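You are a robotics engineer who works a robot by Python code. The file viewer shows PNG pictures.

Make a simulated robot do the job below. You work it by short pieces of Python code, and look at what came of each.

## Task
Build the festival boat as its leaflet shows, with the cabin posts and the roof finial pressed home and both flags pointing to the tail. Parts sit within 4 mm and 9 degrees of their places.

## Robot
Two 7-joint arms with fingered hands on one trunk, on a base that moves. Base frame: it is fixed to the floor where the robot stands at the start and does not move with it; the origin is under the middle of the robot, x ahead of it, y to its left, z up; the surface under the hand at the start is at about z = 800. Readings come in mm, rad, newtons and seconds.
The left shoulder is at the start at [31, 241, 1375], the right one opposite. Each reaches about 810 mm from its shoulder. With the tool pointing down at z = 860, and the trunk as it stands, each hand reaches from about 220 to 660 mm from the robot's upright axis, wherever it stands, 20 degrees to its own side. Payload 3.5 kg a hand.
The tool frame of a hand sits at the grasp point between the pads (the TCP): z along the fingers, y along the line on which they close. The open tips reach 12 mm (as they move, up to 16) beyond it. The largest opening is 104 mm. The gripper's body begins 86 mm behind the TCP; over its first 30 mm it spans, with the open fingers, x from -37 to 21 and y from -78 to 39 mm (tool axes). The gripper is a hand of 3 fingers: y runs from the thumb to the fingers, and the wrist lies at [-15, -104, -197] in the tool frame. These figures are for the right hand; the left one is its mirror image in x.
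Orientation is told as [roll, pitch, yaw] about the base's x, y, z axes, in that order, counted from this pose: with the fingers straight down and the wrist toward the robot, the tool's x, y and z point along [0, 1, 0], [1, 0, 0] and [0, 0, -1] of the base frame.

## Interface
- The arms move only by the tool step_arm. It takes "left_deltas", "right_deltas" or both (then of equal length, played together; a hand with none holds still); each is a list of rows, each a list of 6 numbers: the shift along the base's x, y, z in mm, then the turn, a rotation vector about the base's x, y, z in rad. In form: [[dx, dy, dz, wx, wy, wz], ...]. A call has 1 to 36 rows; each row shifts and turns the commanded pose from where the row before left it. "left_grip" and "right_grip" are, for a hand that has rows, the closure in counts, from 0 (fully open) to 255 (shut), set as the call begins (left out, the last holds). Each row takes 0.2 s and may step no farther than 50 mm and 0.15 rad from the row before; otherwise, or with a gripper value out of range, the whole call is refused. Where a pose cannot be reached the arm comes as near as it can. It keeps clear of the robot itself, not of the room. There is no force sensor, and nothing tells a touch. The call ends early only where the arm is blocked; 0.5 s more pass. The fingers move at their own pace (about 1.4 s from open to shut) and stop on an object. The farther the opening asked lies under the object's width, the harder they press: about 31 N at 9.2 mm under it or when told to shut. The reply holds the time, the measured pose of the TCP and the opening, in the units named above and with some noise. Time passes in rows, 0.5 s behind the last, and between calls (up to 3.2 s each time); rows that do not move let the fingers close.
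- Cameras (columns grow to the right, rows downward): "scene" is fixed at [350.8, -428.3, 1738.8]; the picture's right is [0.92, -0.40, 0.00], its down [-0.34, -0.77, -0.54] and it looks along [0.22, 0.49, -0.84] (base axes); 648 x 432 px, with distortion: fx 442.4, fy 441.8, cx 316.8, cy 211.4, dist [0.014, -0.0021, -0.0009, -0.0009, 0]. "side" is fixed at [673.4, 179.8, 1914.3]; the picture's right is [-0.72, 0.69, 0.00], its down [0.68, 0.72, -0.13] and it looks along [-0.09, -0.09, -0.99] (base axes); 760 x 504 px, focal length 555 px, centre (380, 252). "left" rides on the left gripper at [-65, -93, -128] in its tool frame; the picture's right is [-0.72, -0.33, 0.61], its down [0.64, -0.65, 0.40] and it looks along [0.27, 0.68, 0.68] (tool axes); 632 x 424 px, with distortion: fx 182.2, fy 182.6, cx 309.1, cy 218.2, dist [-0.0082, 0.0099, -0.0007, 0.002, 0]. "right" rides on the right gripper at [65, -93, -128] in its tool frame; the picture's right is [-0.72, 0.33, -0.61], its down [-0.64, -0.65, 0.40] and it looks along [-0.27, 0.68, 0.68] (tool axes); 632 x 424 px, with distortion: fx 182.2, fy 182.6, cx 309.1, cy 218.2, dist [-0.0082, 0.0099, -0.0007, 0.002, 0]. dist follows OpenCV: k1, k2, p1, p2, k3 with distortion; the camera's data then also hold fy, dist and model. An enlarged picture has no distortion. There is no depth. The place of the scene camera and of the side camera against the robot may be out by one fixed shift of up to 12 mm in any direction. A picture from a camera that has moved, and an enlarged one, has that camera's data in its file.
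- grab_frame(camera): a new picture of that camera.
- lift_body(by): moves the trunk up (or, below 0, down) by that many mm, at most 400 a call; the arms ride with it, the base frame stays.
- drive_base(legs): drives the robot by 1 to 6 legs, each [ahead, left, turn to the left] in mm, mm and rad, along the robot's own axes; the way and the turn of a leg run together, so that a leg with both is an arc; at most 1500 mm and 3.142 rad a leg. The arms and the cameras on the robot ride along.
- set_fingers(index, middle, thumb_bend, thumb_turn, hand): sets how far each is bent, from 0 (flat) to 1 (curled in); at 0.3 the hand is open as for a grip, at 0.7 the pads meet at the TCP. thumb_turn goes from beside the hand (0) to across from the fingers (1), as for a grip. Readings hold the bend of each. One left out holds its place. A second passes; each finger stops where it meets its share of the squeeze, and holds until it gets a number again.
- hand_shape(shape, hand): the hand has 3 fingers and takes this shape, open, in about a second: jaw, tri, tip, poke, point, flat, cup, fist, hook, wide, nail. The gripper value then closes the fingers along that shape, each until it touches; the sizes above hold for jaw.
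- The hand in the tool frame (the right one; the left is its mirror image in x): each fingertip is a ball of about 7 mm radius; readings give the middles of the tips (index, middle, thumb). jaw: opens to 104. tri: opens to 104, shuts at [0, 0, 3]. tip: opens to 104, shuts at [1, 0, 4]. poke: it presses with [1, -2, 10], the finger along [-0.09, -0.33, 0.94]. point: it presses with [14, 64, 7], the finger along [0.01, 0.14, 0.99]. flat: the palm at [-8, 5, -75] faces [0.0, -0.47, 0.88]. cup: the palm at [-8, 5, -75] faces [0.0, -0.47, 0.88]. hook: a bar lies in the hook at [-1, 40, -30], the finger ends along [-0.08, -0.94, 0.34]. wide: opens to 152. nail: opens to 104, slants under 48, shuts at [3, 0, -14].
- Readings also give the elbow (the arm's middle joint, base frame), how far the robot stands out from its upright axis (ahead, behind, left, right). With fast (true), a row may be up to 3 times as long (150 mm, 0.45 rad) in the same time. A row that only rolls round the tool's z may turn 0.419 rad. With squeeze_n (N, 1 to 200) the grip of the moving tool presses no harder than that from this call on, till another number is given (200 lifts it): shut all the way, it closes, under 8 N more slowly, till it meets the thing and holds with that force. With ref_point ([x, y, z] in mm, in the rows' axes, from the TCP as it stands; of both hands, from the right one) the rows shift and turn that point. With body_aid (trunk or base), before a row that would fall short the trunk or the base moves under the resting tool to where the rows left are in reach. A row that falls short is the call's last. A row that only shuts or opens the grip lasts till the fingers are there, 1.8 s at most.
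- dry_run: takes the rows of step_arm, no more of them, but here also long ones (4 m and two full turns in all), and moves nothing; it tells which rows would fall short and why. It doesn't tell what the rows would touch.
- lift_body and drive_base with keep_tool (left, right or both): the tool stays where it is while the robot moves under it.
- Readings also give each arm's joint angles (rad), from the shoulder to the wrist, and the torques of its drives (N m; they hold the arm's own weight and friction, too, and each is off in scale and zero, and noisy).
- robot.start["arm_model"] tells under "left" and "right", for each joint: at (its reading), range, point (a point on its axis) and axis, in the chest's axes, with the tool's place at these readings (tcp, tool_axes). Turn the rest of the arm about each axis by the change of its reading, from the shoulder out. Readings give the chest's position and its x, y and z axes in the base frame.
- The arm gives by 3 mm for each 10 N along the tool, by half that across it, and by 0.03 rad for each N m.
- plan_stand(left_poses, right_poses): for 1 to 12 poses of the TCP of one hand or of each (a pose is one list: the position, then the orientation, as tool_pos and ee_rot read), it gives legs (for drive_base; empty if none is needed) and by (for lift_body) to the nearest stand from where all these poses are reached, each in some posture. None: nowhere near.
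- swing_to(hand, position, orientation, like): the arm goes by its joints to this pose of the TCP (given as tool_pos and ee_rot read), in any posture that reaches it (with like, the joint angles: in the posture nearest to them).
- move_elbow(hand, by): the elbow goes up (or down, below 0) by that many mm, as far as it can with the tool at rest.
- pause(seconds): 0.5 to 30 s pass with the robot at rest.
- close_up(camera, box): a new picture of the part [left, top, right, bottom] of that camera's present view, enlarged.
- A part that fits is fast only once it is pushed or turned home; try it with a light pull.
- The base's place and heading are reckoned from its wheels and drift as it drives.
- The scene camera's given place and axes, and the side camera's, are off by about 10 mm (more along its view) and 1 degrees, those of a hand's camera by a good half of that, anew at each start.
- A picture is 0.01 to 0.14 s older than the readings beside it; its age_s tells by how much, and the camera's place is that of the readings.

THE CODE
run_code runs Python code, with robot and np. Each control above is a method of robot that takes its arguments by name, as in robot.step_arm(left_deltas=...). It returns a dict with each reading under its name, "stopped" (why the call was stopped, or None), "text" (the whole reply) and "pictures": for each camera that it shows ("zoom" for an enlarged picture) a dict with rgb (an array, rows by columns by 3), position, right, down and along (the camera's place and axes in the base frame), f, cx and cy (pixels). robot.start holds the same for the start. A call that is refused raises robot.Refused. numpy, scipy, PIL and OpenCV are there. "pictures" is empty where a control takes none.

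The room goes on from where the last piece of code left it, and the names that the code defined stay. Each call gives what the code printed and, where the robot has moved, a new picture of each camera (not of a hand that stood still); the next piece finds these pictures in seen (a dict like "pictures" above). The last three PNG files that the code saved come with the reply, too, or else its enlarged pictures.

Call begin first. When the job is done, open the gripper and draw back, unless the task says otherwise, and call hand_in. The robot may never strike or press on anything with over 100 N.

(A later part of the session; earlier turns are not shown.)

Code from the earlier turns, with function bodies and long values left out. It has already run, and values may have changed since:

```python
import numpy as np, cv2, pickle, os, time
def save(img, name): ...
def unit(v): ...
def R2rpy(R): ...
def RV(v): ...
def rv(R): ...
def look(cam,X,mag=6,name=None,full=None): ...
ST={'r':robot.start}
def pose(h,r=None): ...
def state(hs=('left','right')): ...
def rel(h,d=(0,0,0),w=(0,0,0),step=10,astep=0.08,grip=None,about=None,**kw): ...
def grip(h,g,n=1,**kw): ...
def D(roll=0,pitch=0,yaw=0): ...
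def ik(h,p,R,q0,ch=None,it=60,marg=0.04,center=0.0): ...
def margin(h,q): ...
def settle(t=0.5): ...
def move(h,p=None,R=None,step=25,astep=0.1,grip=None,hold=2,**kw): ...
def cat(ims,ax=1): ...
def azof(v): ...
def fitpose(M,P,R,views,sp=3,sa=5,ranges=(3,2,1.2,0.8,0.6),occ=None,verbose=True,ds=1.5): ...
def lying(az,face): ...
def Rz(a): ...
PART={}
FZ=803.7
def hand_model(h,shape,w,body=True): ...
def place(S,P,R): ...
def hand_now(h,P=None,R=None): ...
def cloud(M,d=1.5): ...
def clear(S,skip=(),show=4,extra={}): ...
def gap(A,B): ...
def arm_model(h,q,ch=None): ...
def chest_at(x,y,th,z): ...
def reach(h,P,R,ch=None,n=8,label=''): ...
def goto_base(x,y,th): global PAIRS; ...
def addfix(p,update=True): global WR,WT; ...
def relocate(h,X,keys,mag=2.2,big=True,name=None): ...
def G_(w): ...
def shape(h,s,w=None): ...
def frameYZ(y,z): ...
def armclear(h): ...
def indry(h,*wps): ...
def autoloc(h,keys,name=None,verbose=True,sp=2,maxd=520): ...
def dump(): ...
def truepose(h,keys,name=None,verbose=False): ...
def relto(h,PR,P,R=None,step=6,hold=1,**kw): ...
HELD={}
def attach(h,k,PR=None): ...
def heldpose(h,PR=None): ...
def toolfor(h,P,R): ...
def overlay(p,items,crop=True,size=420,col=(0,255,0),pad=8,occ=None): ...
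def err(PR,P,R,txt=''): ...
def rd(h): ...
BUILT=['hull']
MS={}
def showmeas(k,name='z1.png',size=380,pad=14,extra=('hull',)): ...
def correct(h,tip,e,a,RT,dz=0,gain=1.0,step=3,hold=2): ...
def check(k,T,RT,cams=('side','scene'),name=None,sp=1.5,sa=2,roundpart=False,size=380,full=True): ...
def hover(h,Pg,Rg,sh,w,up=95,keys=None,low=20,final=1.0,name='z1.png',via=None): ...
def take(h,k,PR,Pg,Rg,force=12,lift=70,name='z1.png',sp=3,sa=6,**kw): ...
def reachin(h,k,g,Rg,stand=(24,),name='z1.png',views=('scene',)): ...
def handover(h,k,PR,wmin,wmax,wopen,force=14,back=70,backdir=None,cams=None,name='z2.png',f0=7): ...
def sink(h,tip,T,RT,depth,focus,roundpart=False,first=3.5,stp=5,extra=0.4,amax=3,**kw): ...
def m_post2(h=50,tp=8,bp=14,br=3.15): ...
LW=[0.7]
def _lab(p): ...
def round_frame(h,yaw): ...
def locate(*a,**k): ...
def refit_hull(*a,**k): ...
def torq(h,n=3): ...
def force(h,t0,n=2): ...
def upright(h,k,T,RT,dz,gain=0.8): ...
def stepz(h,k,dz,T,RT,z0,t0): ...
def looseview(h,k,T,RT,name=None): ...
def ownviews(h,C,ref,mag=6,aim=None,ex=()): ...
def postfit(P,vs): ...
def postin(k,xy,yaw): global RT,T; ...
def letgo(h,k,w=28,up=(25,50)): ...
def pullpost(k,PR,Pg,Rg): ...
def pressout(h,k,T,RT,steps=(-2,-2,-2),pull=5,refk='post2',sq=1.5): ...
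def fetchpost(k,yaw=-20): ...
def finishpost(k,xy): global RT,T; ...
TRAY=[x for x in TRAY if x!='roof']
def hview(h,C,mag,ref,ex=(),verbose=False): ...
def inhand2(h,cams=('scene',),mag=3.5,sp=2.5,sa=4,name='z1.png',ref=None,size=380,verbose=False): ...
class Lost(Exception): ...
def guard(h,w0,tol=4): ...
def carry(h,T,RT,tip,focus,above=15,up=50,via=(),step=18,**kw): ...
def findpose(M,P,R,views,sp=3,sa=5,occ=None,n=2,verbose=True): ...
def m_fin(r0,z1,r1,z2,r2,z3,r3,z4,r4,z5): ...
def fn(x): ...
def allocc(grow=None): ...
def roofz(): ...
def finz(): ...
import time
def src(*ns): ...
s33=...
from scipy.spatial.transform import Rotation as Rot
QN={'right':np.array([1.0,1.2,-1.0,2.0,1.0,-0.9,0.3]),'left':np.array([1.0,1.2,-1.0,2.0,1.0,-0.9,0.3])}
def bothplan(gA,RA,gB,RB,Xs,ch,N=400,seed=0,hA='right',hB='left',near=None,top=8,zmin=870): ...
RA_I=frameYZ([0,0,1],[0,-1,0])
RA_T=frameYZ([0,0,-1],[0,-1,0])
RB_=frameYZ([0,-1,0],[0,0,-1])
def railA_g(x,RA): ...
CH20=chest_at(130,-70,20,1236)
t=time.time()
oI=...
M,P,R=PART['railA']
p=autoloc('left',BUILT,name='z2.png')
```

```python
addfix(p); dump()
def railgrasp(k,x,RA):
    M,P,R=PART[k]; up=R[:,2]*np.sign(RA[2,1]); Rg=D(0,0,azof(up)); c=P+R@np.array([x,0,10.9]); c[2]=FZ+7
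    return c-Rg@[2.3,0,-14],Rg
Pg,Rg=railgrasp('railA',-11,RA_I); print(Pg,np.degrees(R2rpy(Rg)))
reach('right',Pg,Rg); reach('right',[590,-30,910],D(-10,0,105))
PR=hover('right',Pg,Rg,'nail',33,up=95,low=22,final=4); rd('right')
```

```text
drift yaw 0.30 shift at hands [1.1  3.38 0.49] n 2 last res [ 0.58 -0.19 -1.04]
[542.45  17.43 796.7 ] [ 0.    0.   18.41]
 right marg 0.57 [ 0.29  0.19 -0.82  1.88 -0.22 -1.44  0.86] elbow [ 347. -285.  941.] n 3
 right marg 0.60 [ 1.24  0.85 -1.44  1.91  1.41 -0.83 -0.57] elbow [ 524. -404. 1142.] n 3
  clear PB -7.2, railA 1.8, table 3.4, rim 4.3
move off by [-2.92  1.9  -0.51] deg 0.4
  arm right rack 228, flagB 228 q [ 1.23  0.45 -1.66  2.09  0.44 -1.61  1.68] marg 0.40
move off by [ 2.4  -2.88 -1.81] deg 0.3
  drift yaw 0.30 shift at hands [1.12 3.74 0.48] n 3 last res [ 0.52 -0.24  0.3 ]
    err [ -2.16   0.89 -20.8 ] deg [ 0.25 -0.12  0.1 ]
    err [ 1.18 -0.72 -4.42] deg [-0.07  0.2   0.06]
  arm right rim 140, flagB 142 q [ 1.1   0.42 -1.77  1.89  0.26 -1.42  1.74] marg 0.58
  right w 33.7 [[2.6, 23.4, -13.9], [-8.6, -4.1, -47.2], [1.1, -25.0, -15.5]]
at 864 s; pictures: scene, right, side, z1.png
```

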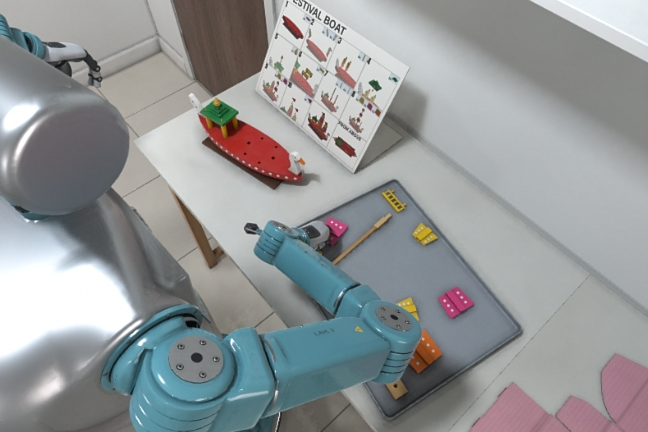

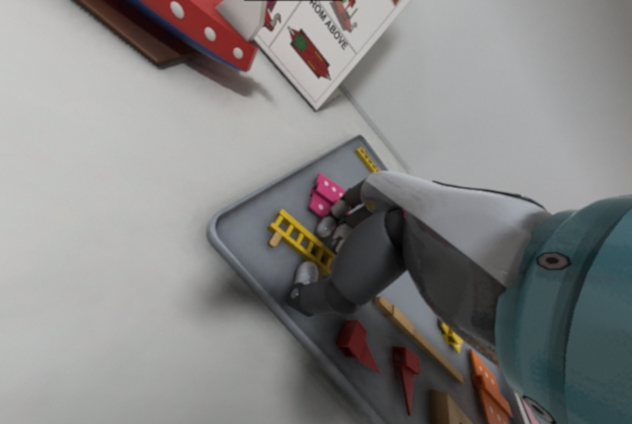

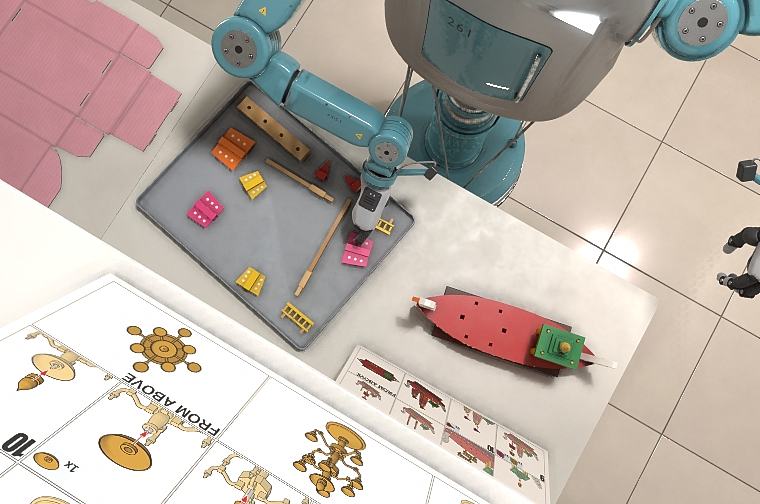

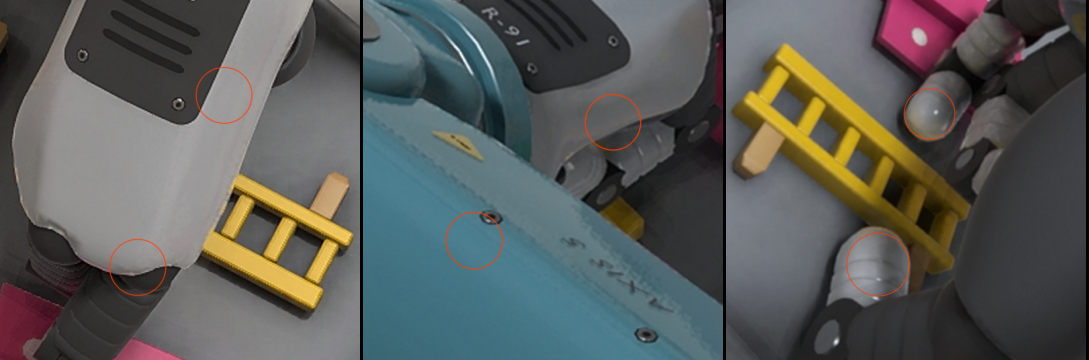

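```python
M,P,R=PART['PB']; C=P+R@M[0].mean(0); oc=allocc()
vs=[look('side',C,6),look('scene',C,6),hview('right',C,3,[k for k in TRAY if k!='PB']+BUILT)]
P2,R2=fitpose(M,P,R,vs,2,3,(2,1.2,0.8),oc); print(P2-P,np.degrees(rv(R2@R.T)))
save(cat([overlay(v,[PART['PB'],PART['railA']],size=560,occ=oc) for v in vs]),'z1.png')
S=hand_now('right',*PR); d=cloud(M).query((S[:,:3]-P)@R)[0]-S[:,3]; i=np.argsort(d)[:6]; print(np.c_[(S[i,:3]-PR[0])@PR[1],S[i,3],d[i],(S[i,:3]-P)@R])
v=look('right',C,6); save(v['rgb'],'z2.png')
```

```text
fit side 314/385, scene 172/271, right 155/276
  moved [-0.34 -0.09  0.55  1.11 -2.11 -0.05] sd [0.09 0.08 0.16 0.5  0.36 0.2 ]
[-0.36 -0.1   0.59] [ 1.11 -2.11 -0.05]
[[  3.5   40.35 -17.     9.    -2.7   28.97   7.63  28.87]
 [  3.5   40.35 -17.     9.    -2.7   28.97   7.63  28.87]
 [  3.17  34.92 -16.     8.43  -1.26  34.35   6.63  29.63]
 [  4.5   43.93 -22.25   9.38   2.18  25.27  12.89  29.12]
 [  2.83  29.48 -15.     7.87   3.29  39.74   5.62  30.39]
 [  5.5   47.51 -27.5    9.75   6.9   21.57  18.15  29.37]]
at 864 s; pictures: z1.png, z2.png
```

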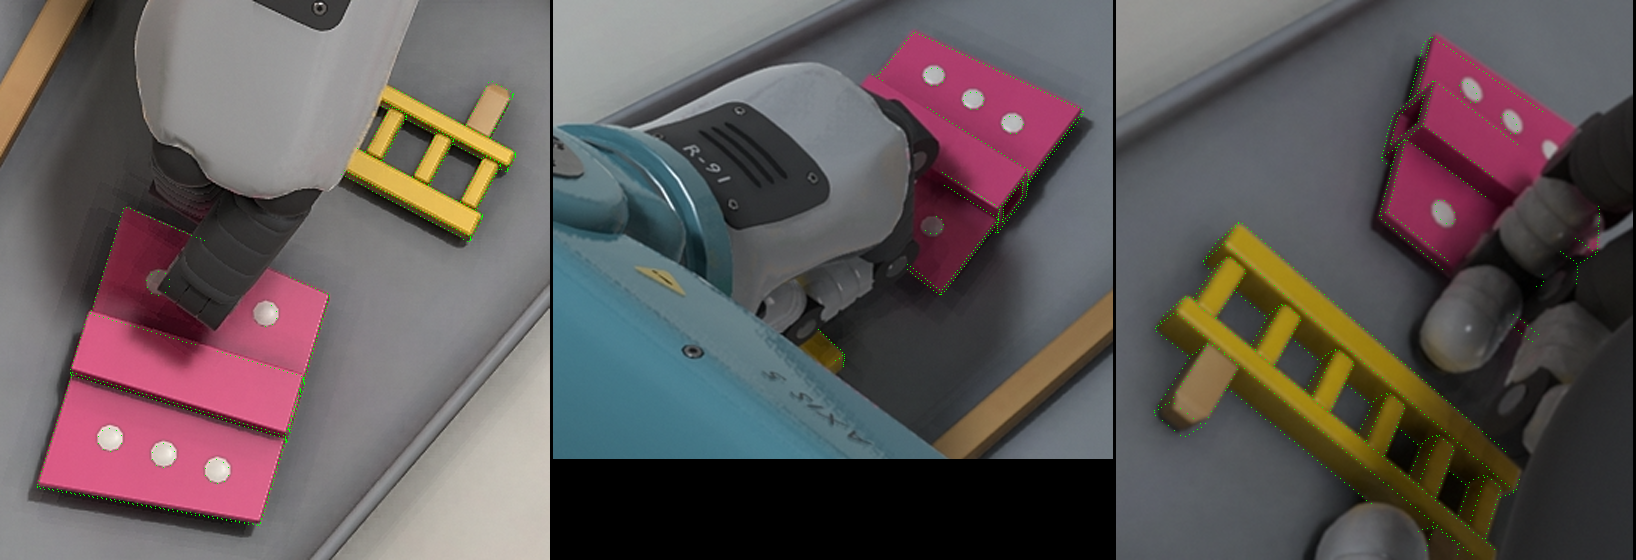

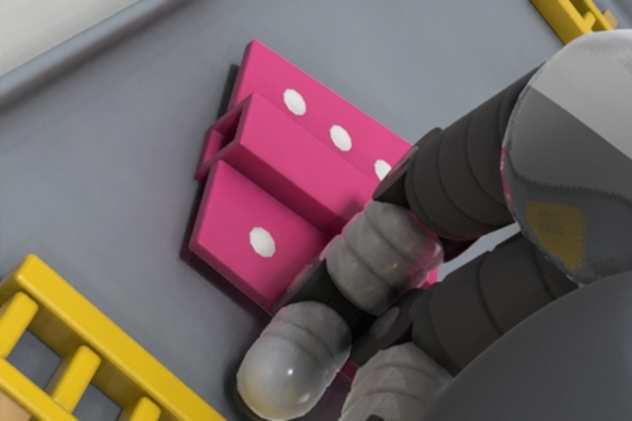

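```python
rel('right',[0,0,45],step=8); settle()
s34='''
def refit(k,hs=('right',),sp=2,sa=3,name=None,flat=True):
    M,P,R=PART[k]; C=P+R@M[0].mean(0); oc=allocc()
    vs=[look('side',C,6),look('scene',C,6)]+[hview(h,C,3,[x for x in TRAY if x!=k]+BUILT) for h in hs]
    P2,R2=findpose(M,P,R,vs,sp,sa,oc); P2,R2=fitpose(M,P2,R2,vs,1,2,(1.2,0.8,0.6),oc,verbose=False); print('  refit',k,P2,'moved',P2-P,np.degrees(rv(R2@R.T)),'up-az %.1f'%azof(R2[:,2])); PART[k]=[M,P2,R2]
    MS.update(views=vs,oc=oc)
    if name: showmeas(k,name)
def sailgrasp(k,h,z=None,sgn=1,wing=8.25):
    "nail pinch on the sleeve; sgn=1: camera toward the sail's top"
    M,P,R=PART[k]; z=M[0][:,2].max()/2 if z is None else z; yaw=azof(R[:,2])+(-90 if h=='right' else 90)*sgn; Rg=D(0,0,yaw); c=P+R@np.array([0,0,z]); c[2]=FZ+wing+7
    return c-Rg@[2.0 if h=='right' else -2.0,-0.6,-14],Rg
'''
open('tb34.py','w').write(s34); exec(s34)
refit('PB'); refit('railA')
Pg,Rg=sailgrasp('PB','right'); print(Pg,np.degrees(R2rpy(Rg)))
clear(place(hand_model('right','nail',24),Pg,Rg),skip=['PB'])
PR=hover('right',Pg,Rg,'nail',24,up=45,low=22,final=4); rd('right')
```

```text
search 0.72 [ 0.04 -0.   -0.19  0.04 -0.48  0.1 ]
  refit PB [618.07  23.79 810.68] moved [-0.    0.12  0.13] [-0.15  0.2   0.17] up-az 120.0
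  search 0.63 [ 0.02 -0.14  0.55  0.34  0.12  0.01]
  refit railA [527.88  26.51 808.46] moved [-0.03 -0.1   0.48] [-0.99  0.95 -0.32] up-az 18.1
[607.1   43.98 804.95] [ 0.    0.   30.01]
  clear table 11.7, railA 13.1, rim 22.3, mastL 42.8
  clear PB -0.5, table 11.7, railA 13.1, rim 22.3
  arm right flagB 185, railA 190 q [ 1.28  0.46 -1.71  1.79  0.49 -1.18  1.42] marg 0.72
    err [  0.4   -0.62 -21.21] deg [ 0.05  0.12 -0.04]
    err [-0.57  0.73 -2.53] deg [0.07 0.03 0.04]
  arm right flagB 141, railA 146 q [ 1.19  0.43 -1.73  1.68  0.4  -1.1   1.43] marg 0.83
  right w 24.6 [[3.8, 18.5, -13.3], [-8.6, -4.1, -47.2], [1.9, -19.4, -15.2]]
at 872 s; pictures: scene, right, side, z1.png
```

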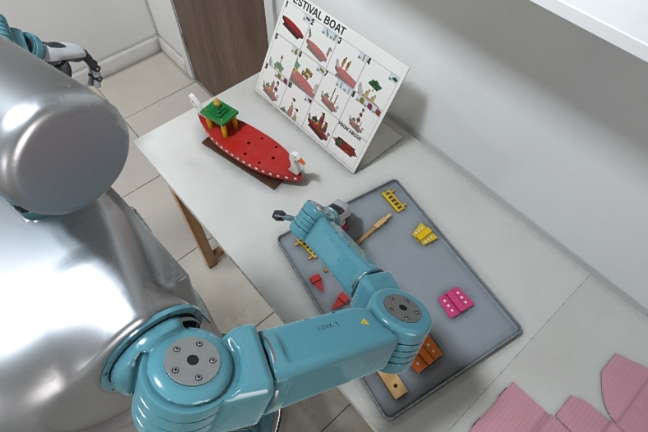

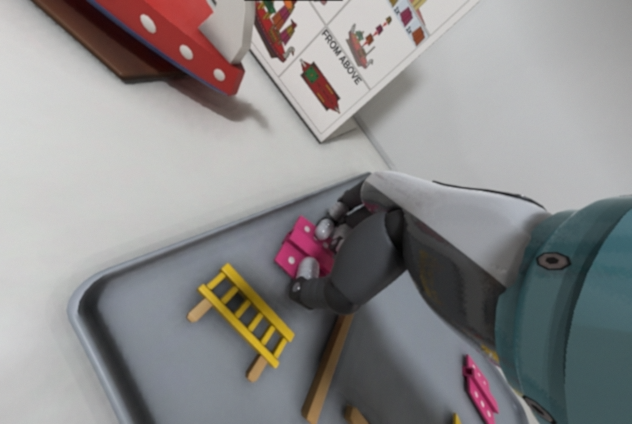

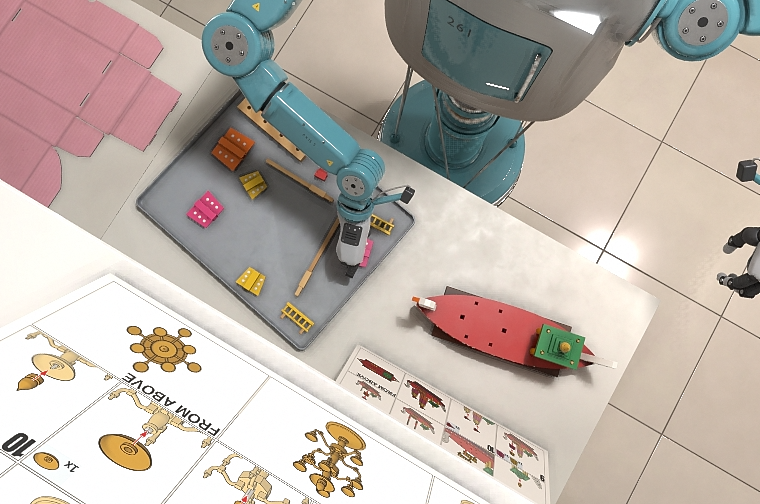

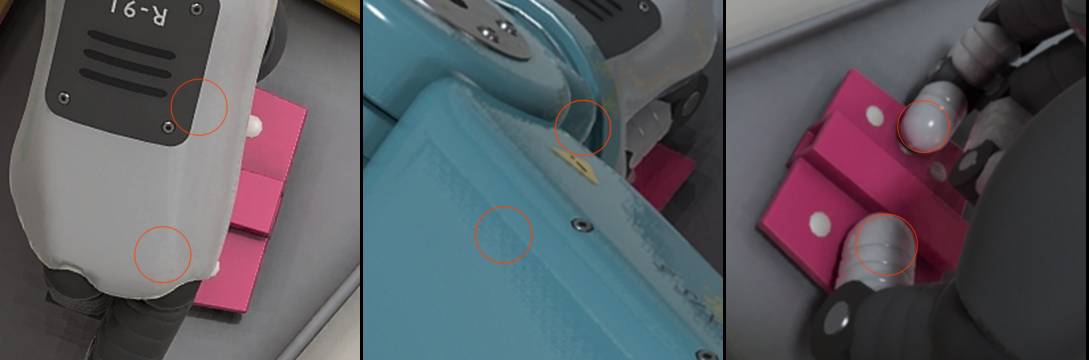

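```python
relto('right',PR,Pg-[0,0,0.8],step=2); rd('right')
grip('right',255,n=3,squeeze_n=5); rd('right'); attach('right','PB',(Pg,Rg)); TRAY.remove('PB')
rel('right',[0,0,20],step=6); settle(); rd('right')
LW[0]=0.5
o=inhand2('right',cams=('side','scene'),mag=4,name='z1.png'); print(HELD['right'][2])
settle(10); rd('right')
o=inhand2('right',cams=('side','scene'),mag=4,name='z2.png')
```

```text
right w 24.8 [[1.4, 18.7, -14.1], [-8.6, -4.1, -47.2], [1.9, -19.4, -15.2]]
  right w 11.7 [[2.7, 10.2, -14.4], [-9.1, -5.1, -47.9], [2.9, -15.8, -15.6]]
  right w 9.3 [[4.9, 10.8, -13.6], [-9.2, -3.7, -57.3], [3.0, -13.7, -15.8]]
  search 0.62 [-1.31 -0.14 -0.73 -2.95  1.38  0.5 ]
  fit right 162/288, side 123/163, scene 15/24
  moved [ 0.    0.   -0.01  0.   -0.    0.01] sd [0.18 0.12 0.32 0.75 0.55 0.33]
  in hand [-22.16  -1.43  -5.7 ] change [ 0.81 -0.83  0.03] [ 2.78 -2.01 -0.68] tool-read [-1.89 -0.86 -0.2 ]
[[-0.01  0.04  1.  ]
 [-1.    0.05 -0.01]
 [-0.05 -1.    0.04]]
  right w 9.1 [[2.9, 11.2, -14.4], [-9.2, -3.3, -56.9], [2.1, -14.2, -14.5]]
  search 0.62 [ 0.02 -0.89  0.16  0.64 -1.67  0.16]
  fit right 162/285, side 65/83, scene 14/23
  moved [ 0.01  0.   -0.01 -0.03 -0.04  0.  ] sd [0.23 0.15 0.36 0.81 0.61 0.37]
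  in hand [-22.73  -1.59  -6.2 ] change [-0.58 -0.16 -0.5 ] [-2.1  -1.08 -0.44] tool-read [-1.94 -0.79 -0.13]
at 886 s; pictures: scene, right, side, z1.png, z2.png
```

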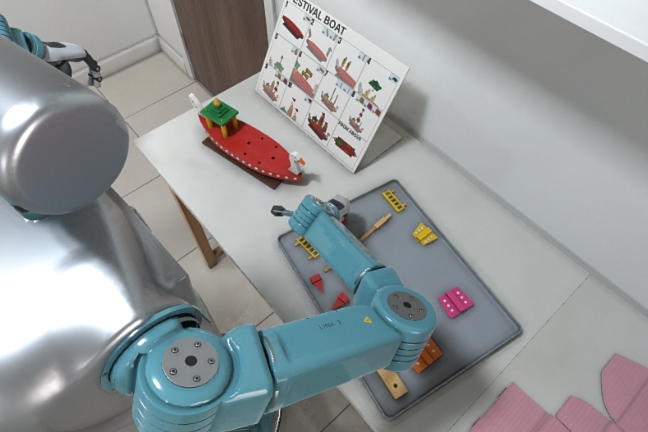

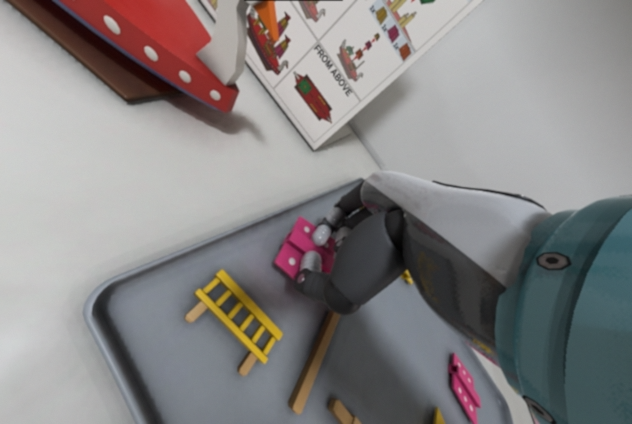

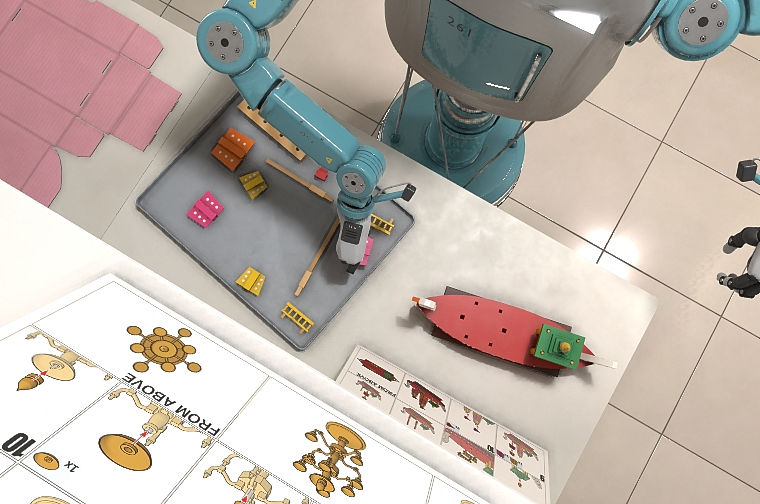

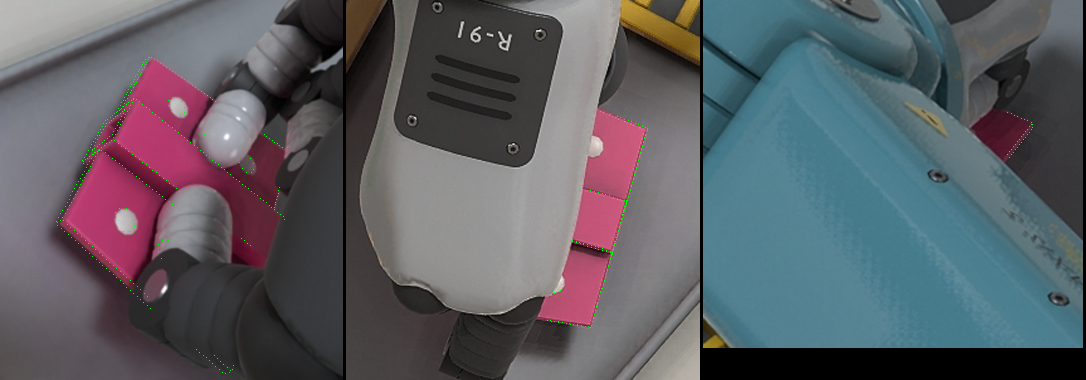

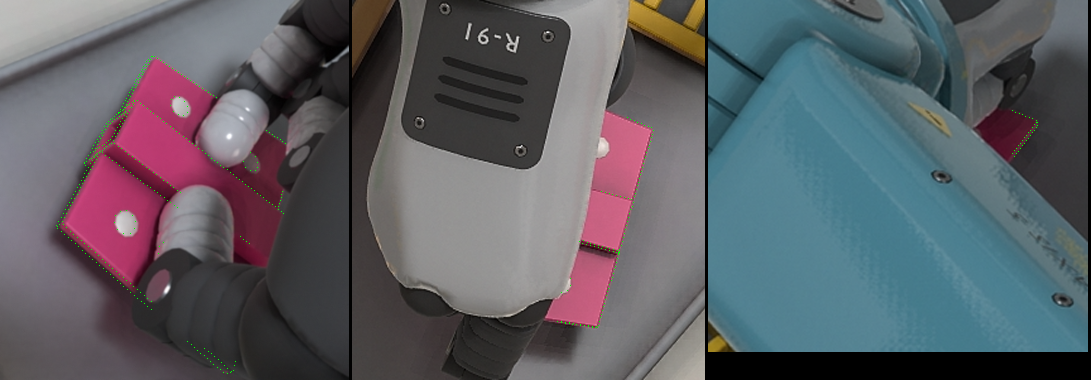

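```python
h='right'; M,P,R=PART['PB']; w0=ST['r'][h+'_gripper_width']
Rt=lying(110) if False else Rz(-10)@R
x=unit(np.r_[Rt[:2,2],0]); Rt=np.stack([np.cross([0,0,1],x),[0,0,1],x],1); Pt=np.array([712,-100,FZ+7])-Rt[:,2]*25
Pq,Rq=toolfor(h,Pt,Rt); print(Pq,np.degrees(R2rpy(Rq)))
if indry(h,(pose(h)[0]+[0,0,15],None or pose(h)[1]),(Pq+[0,0,35],Rq),(Pq,Rq)):
    rel(h,[0,0,15],step=8); move(h,Pq+[0,0,35],Rq,step=15); guard(h,w0); move(h,Pq+[0,0,8],Rq,step=8); settle(); rd(h)
    o=inhand2(h,cams=('side','scene'),mag=4,name='z1.png'); print(HELD[h][2]); print(PART['PB'][1],PART['PB'][2])
```

```text
[ 714.67 -101.11  805.78] [ 3.15 -0.88 20.04]
  right w 9.4 [[2.9, 11.2, -14.4], [-9.2, -3.3, -56.9], [2.1, -14.2, -14.5]]
  search 0.60 [ 0.73 -0.73 -0.74 -0.54 -0.61 -0.34]
  fit right 196/272, side 163/223
  moved [-0.   -0.    0.01 -0.02 -0.01 -0.02] sd [0.17 0.13 0.3  0.83 0.53 0.4 ]
  in hand [-23.76  -1.58  -5.88] change [-1.02  0.01  0.32] [-0.43 -0.82  0.8 ] tool-read [-0.4  -0.22 -0.09]
[[-0.    0.07  1.  ]
 [-1.    0.01 -0.  ]
 [-0.01 -1.    0.07]]
[ 720.44 -124.01  818.14] [[-0.93 -0.01 -0.35]
 [-0.35  0.01  0.93]
 [-0.01  1.   -0.02]]
at 891 s; pictures: scene, right, side, z1.png
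```

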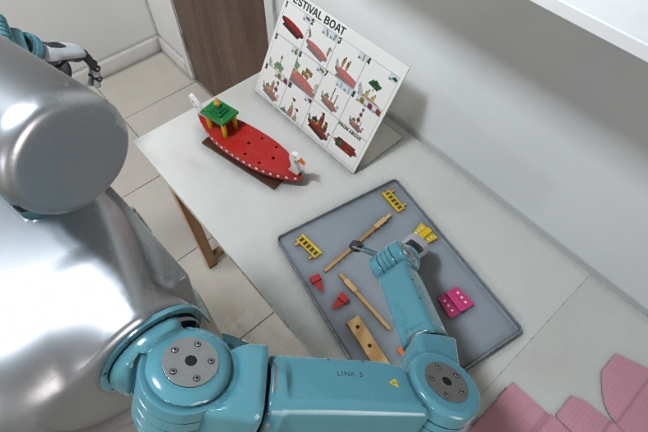

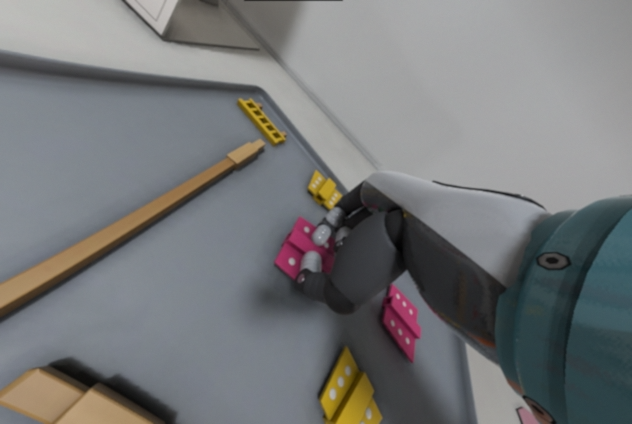

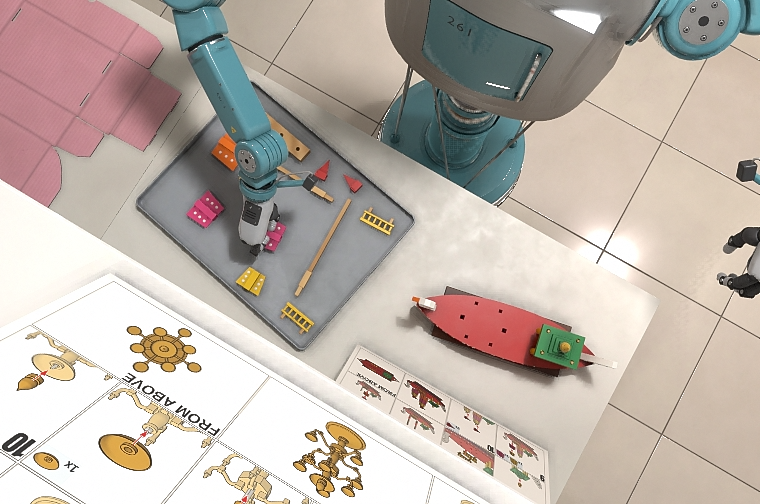

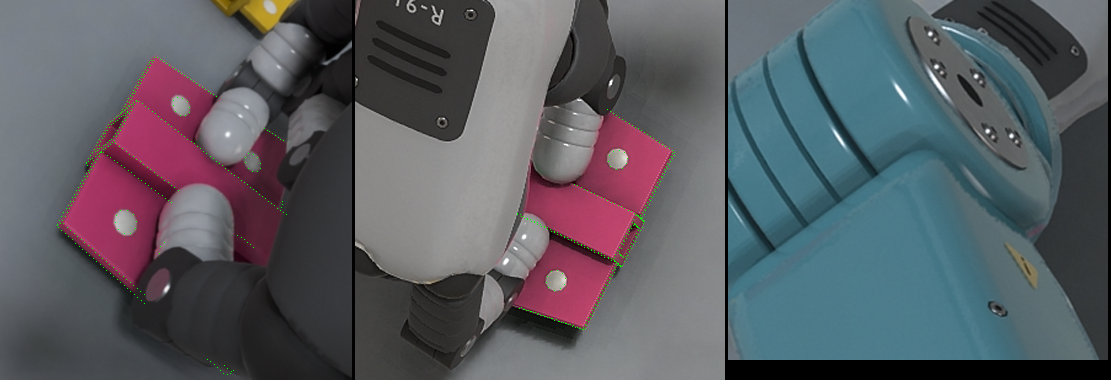

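```python
v=look('side',PART['PB'][1]+PART['PB'][2][:,2]*25,10); v2=look(h,pose(h)[0]+[0,0,8],8); save(cat([v['rgb'],v2['rgb']]),'z2.png')
rel(h,[0,0,-6.8],step=2); settle(); grip(h,G_(26)); HELD.pop(h); PART['PB'][1][2]=FZ+7; rel(h,[0,0,20],step=5); rel(h,[0,0,25],step=12); TRAY.append('PB'); settle(); refit('PB'); dump()
M,P,R=PART['railA']; x=unit(np.r_[R[:2,2],0]); PART['railA']=[M,np.r_[P[:2],FZ+4],np.stack([np.cross([0,0,1],x),[0,0,1],x],1)]
Pg,Rg=railgrasp('railA',-11,RA_I)
PR=hover('right',Pg,Rg,'nail',32,up=50,low=22,final=4); rd('right')
```

```text
search 0.70 [0.12 0.22 0.18 0.54 0.8  1.04]
  refit PB [ 721.01 -123.76  811.24] moved [0.57 0.25 0.54] [-0.14  1.21  0.94] up-az 111.7
  clear railA 1.5, table 3.4, rim 4.7, mastL 33.7
  arm right rim 188, flagB 189 q [ 1.17  0.45 -1.71  2.01  0.36 -1.53  1.7 ] marg 0.48
    err [  1.13  -0.37 -21.83] deg [ 0.37  0.24 -0.07]
    err [-0.62 -1.01 -4.02] deg [-0.11 -0.07 -0.21]
  arm right rim 142, flagB 144 q [ 1.09  0.43 -1.77  1.89  0.26 -1.43  1.73] marg 0.58
  right w 31.0 [[2.1, 23.2, -13.3], [-9.0, -3.5, -47.1], [1.6, -24.1, -15.2]]
at 904 s; pictures: scene, right, side, z2.png, z1.png
```

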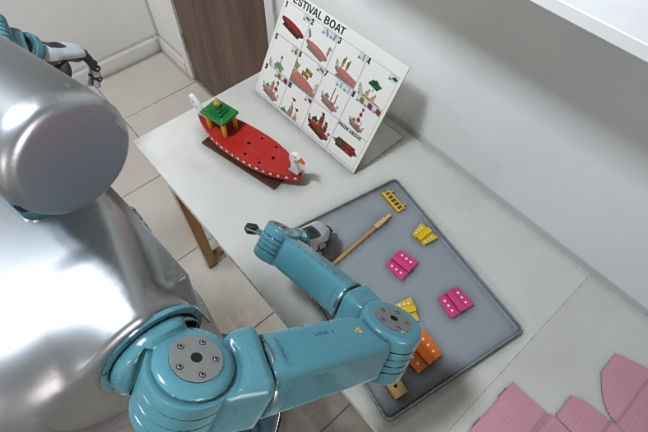

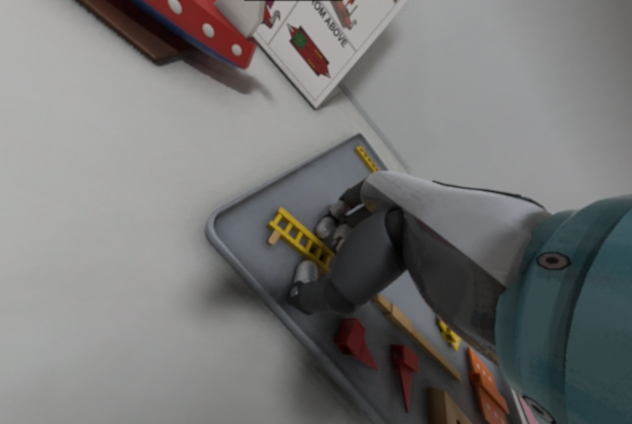

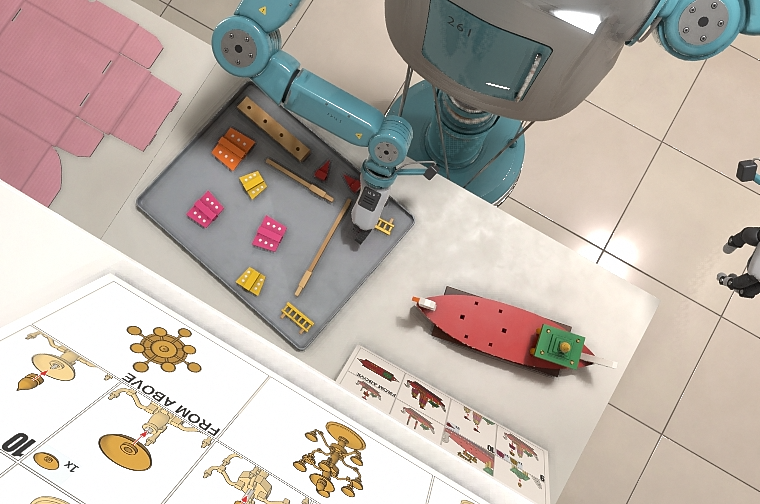

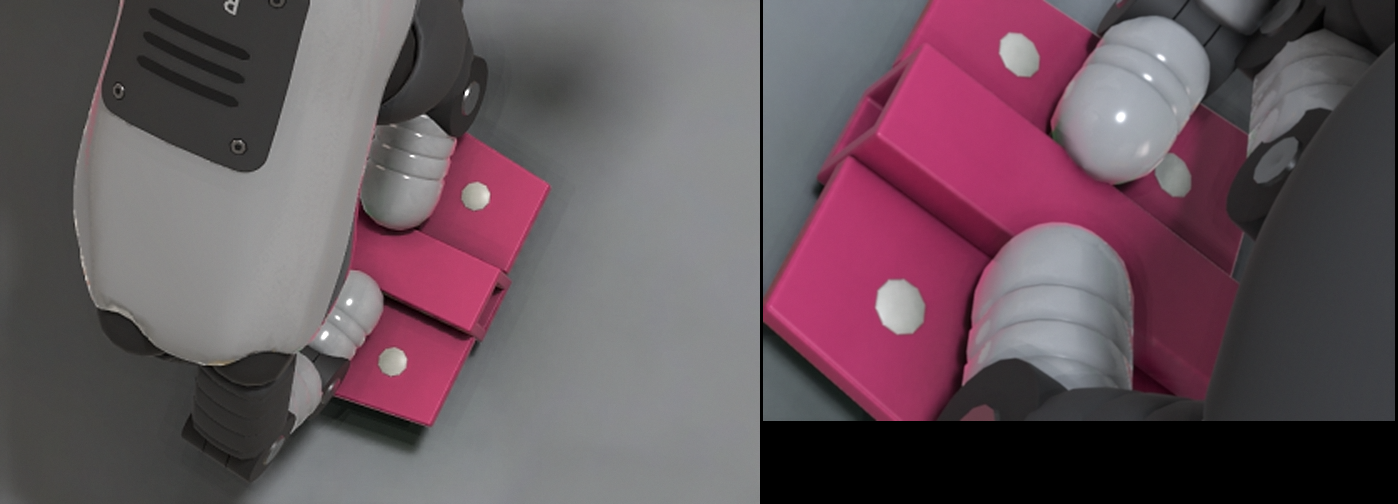

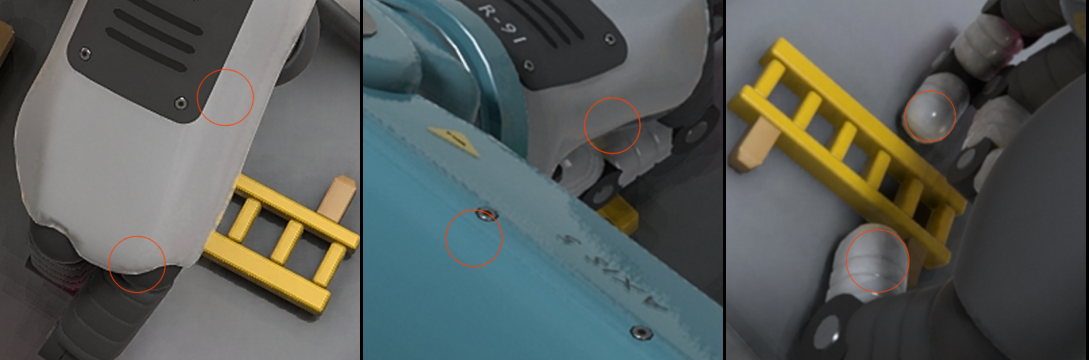

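```python
Pg,Rg=railgrasp('railA',-10,RA_I)
relto(h,PR,Pg+[0,0,3.5],step=2); settle(); PR,p=truepose(h,TRAY); err(PR,Pg,Rg)
relto(h,PR,Pg-[0,0,1.0],step=2); rd(h)
grip(h,255,n=3,squeeze_n=5); rd(h); attach(h,'railA',(Pg,Rg)); TRAY.remove('railA')
rel(h,[0,0,20],step=6); settle(); rd(h)
LW[0]=0.4
o=inhand2(h,cams=('side','scene'),mag=4,name='z1.png',sa=6); print(HELD[h][2])
settle(10); rd(h)
o=inhand2(h,cams=('side','scene'),mag=4,name='z2.png')
```

```text
err [ 0.94  0.01 -3.82] deg [ 0.03 -0.01 -0.21]
  right w 31.6 [[1.9, 23.1, -14.1], [-9.0, -3.5, -47.1], [1.6, -24.1, -15.2]]
  right w 20.0 [[3.3, 15.1, -13.2], [-8.5, -4.1, -49.7], [2.8, -18.1, -15.1]]
  right w 17.8 [[4.0, 16.0, -13.7], [-9.7, -4.0, -56.1], [2.0, -16.5, -14.4]]
  search 0.54 [-1.63  0.31  0.53 -1.57  3.12  1.32]
  fit right 166/422, side 181/257, scene 11/13
  moved [-0.    0.01  0.02 -0.05  0.15 -0.  ] sd [0.15 0.12 0.24 0.64 0.96 0.38]
  in hand [ 13.3  -12.29 -12.13] change [ 1.   -1.39 -1.13] [ 4.3  -0.77 -1.46] tool-read [-0.23 -0.73 -0.64]
[[ 1.    0.01  0.02]
 [-0.03  0.07  1.  ]
 [ 0.01 -1.    0.08]]
  right w 17.5 [[4.0, 16.0, -13.7], [-8.9, -3.7, -56.8], [3.1, -17.5, -14.4]]
  search 0.53 [-0.24 -0.08 -0.64  1.   -2.68 -1.44]
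  fit right 310/411, side 117/255, scene 6/10
  moved [ 0.02 -0.01 -0.03  0.05  0.04  0.05] sd [0.17 0.11 0.24 0.6  0.9  0.38]
  in hand [ 12.91 -12.26 -10.86] change [-0.39  0.03  1.27] [-2.48  0.51  0.97] tool-read [-0.21 -0.77 -0.7 ]
at 919 s; pictures: scene, right, side, z1.png, z2.png
```

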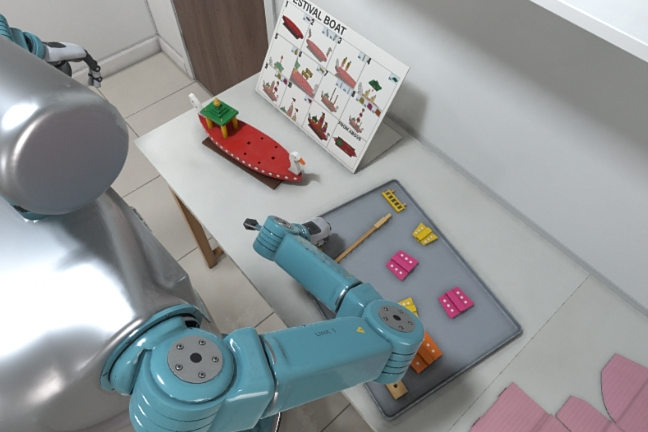

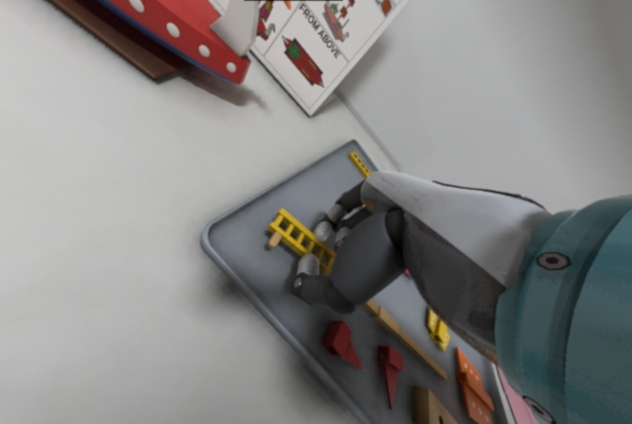

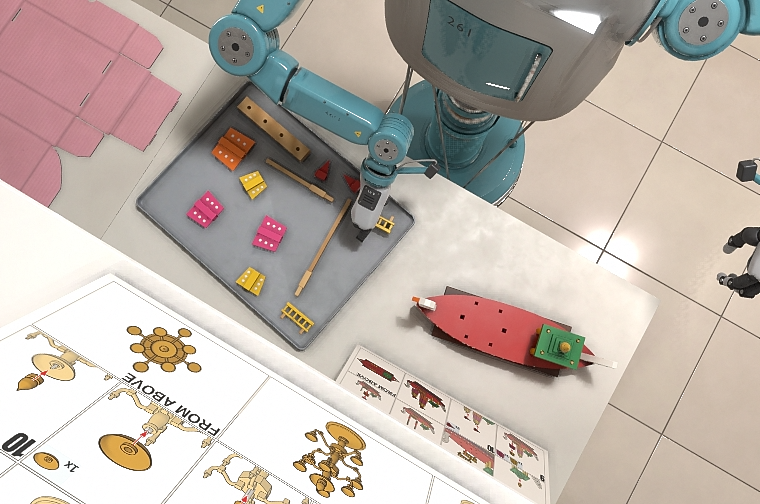

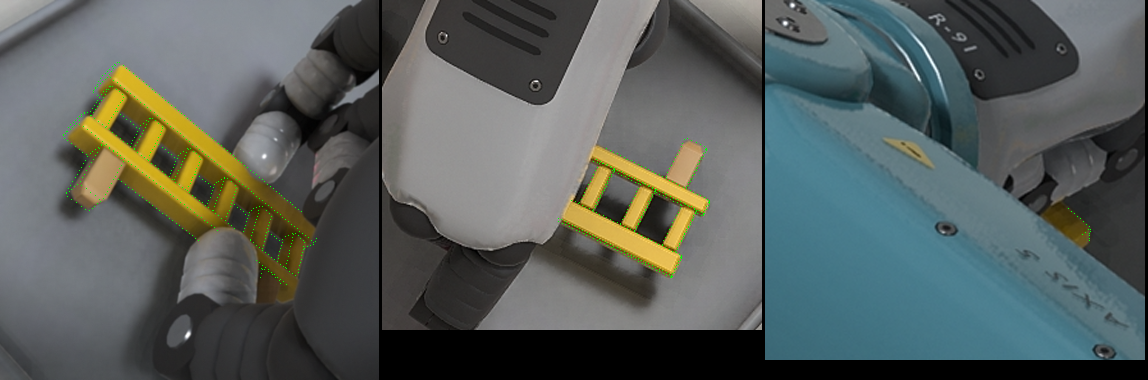

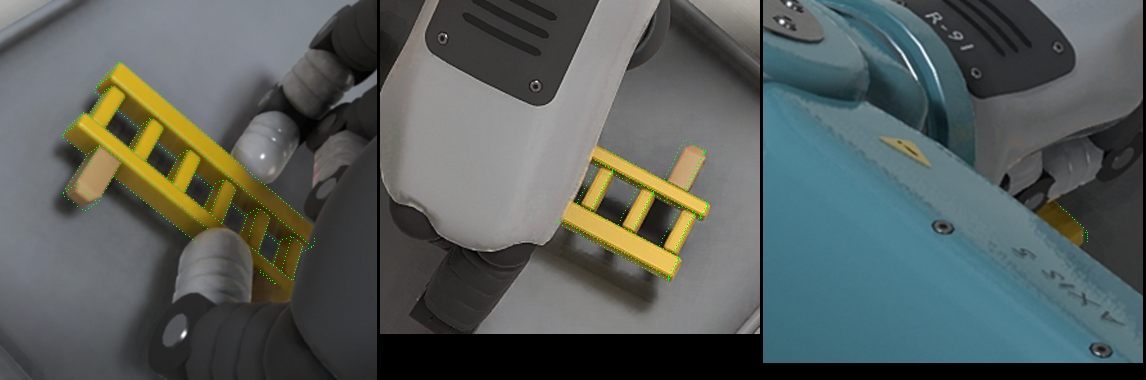

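```python
PA_,RAh=np.array([600.,-40,905]),D(-12,0,105); w0=ST['r'][h+'_gripper_width']
Pp,Rp=heldpose('right',(PA_,RAh)); gB=np.array([22.5,0,22.]); Pb,Rb=Pp+Rp@gB,Rp@RB_
print(Pb,np.degrees(R2rpy(Rb))); reach('right',PA_,RAh); qs=reach('left',Pb,Rb); reach('left',Pb-Rb[:,2]*60,Rb)
for s in(0,60): clear(place(hand_model('left','tri',22),Pb-Rb[:,2]*s,Rb),skip=['railA'])
clear(arm_model('left',qs[0]))
print(gap(place(hand_model('left','tri',22),Pb,Rb),hand_now('right',PA_,RAh)))
v1=(np.array([400.,330,1090]),D(-10,10,30)); v2=(np.array([520.,110,1020]),D(-45,35,25))
print(indry('right',(pose(h)[0]+[0,0,50],pose(h)[1]),(PA_,RAh)), indry('left',v1,v2,(Pb-Rb[:,2]*60,Rb),(Pb,Rb)))
```

```text
[561.88 -40.34 907.45] [-98.78  77.61   6.52]
 right marg 0.62 [ 0.72  0.7  -0.77  1.89  1.2  -1.2  -0.76] elbow [ 472. -390. 1049.] n 3
 left marg 0.69 [ 0.63  0.28 -0.98  1.62 -1.97  0.88 -0.98] elbow [237. 291. 989.] n 5
 left marg 0.82 [ 0.59  0.43 -0.91  1.69  1.3  -0.91  2.05] elbow [209. 327. 995.] n 6
  clear mastL 48.7, flagB 52.3, table 56.3, rim 61.6
  clear rim 44.1, table 54.3, head 77.1, mastL 78.8
  clear head 98.8, table 138.0, hullbody 139.7, railA 147.5
6.697053694778305
True True
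at 919 s; pictures: scene, side
```

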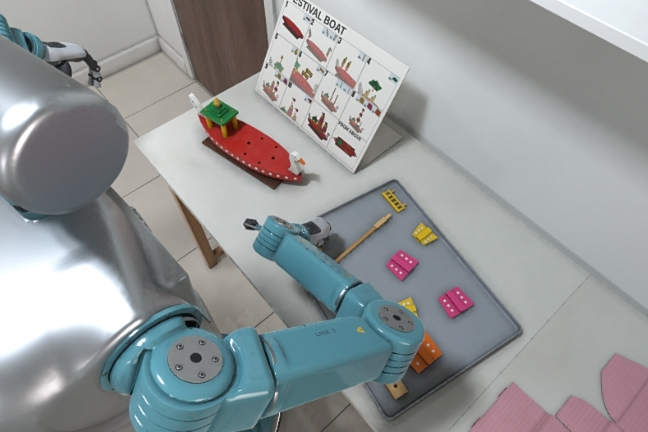

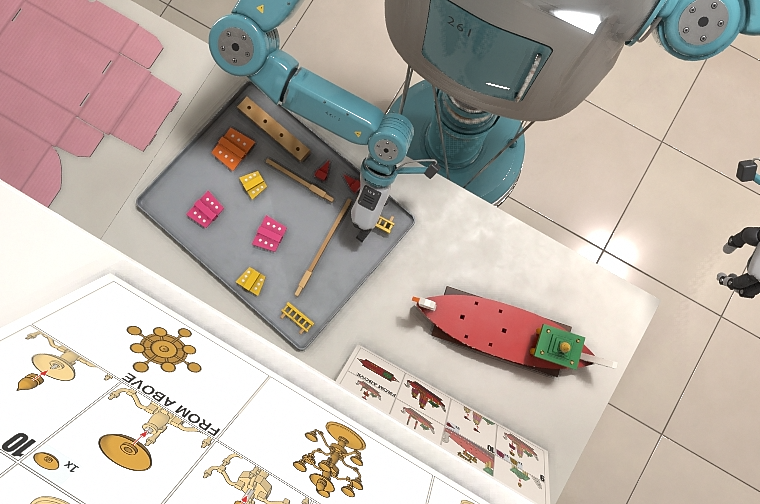

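```python
rel('right',[0,0,50],step=12); move('right',PA_,RAh,step=15,astep=0.08); guard('right',w0); armclear('right')
shape('left','tri',22); move('left',*v1); armclear('left'); move('left',*v2); armclear('left'); move('left',Pb-Rb[:,2]*60,Rb); settle(); armclear('left'); guard('right',w0)
o=inhand2('right',cams=('left','side','scene'),mag=4,name='z1.png'); print(HELD['right'][2]); print({k:(v[0]-pose(k)[0]) for k,v in o.items()})
```

```text
arm right rack 233, flagA 238 q [ 1.85  0.75 -2.28  1.91  1.68 -0.31 -0.57] marg 0.29
move off by [-0.11 -0.11 -3.08] deg 0.3
  arm left fin 329, roof 345 q [ 0.99  1.29 -0.57  2.38  1.3  -1.6   1.21] marg 0.14
move off by [-1.43 -2.23  1.02] deg 0.4
  arm left fin 182, roof 190 q [ 0.91  0.61 -0.8   2.05  1.16 -1.42  1.67] marg 0.46
move off by [ 0.42  3.37 -0.76] deg 0.3
  arm left head 93, hullbody 118 q [ 0.49  0.35 -0.74  1.69  1.23 -1.04  2.  ] marg 0.75
  search 0.53 [-0.09  0.49 -0.27  0.37 -0.11  0.51]
  fit right 310/426, left 86/143, side 83/100, scene 174/309
  moved [-0.01 -0.    0.01 -0.05 -0.01  0.  ] sd [0.1  0.12 0.14 0.69 0.36 0.28]
  in hand [ 12.77 -11.81 -10.7 ] change [-0.14  0.45  0.16] [-0.2  -0.27 -0.91] tool-read [-1.26  0.17  1.26]
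[[ 1.    0.01  0.02]
 [-0.02  0.03  1.  ]
 [ 0.01 -1.    0.03]]
{'right': array([-1.26,  0.17,  1.26]), 'left': array([-0.14, -0.51, -0.62])}
at 934 s; pictures: scene, right, left, side, z1.png
```

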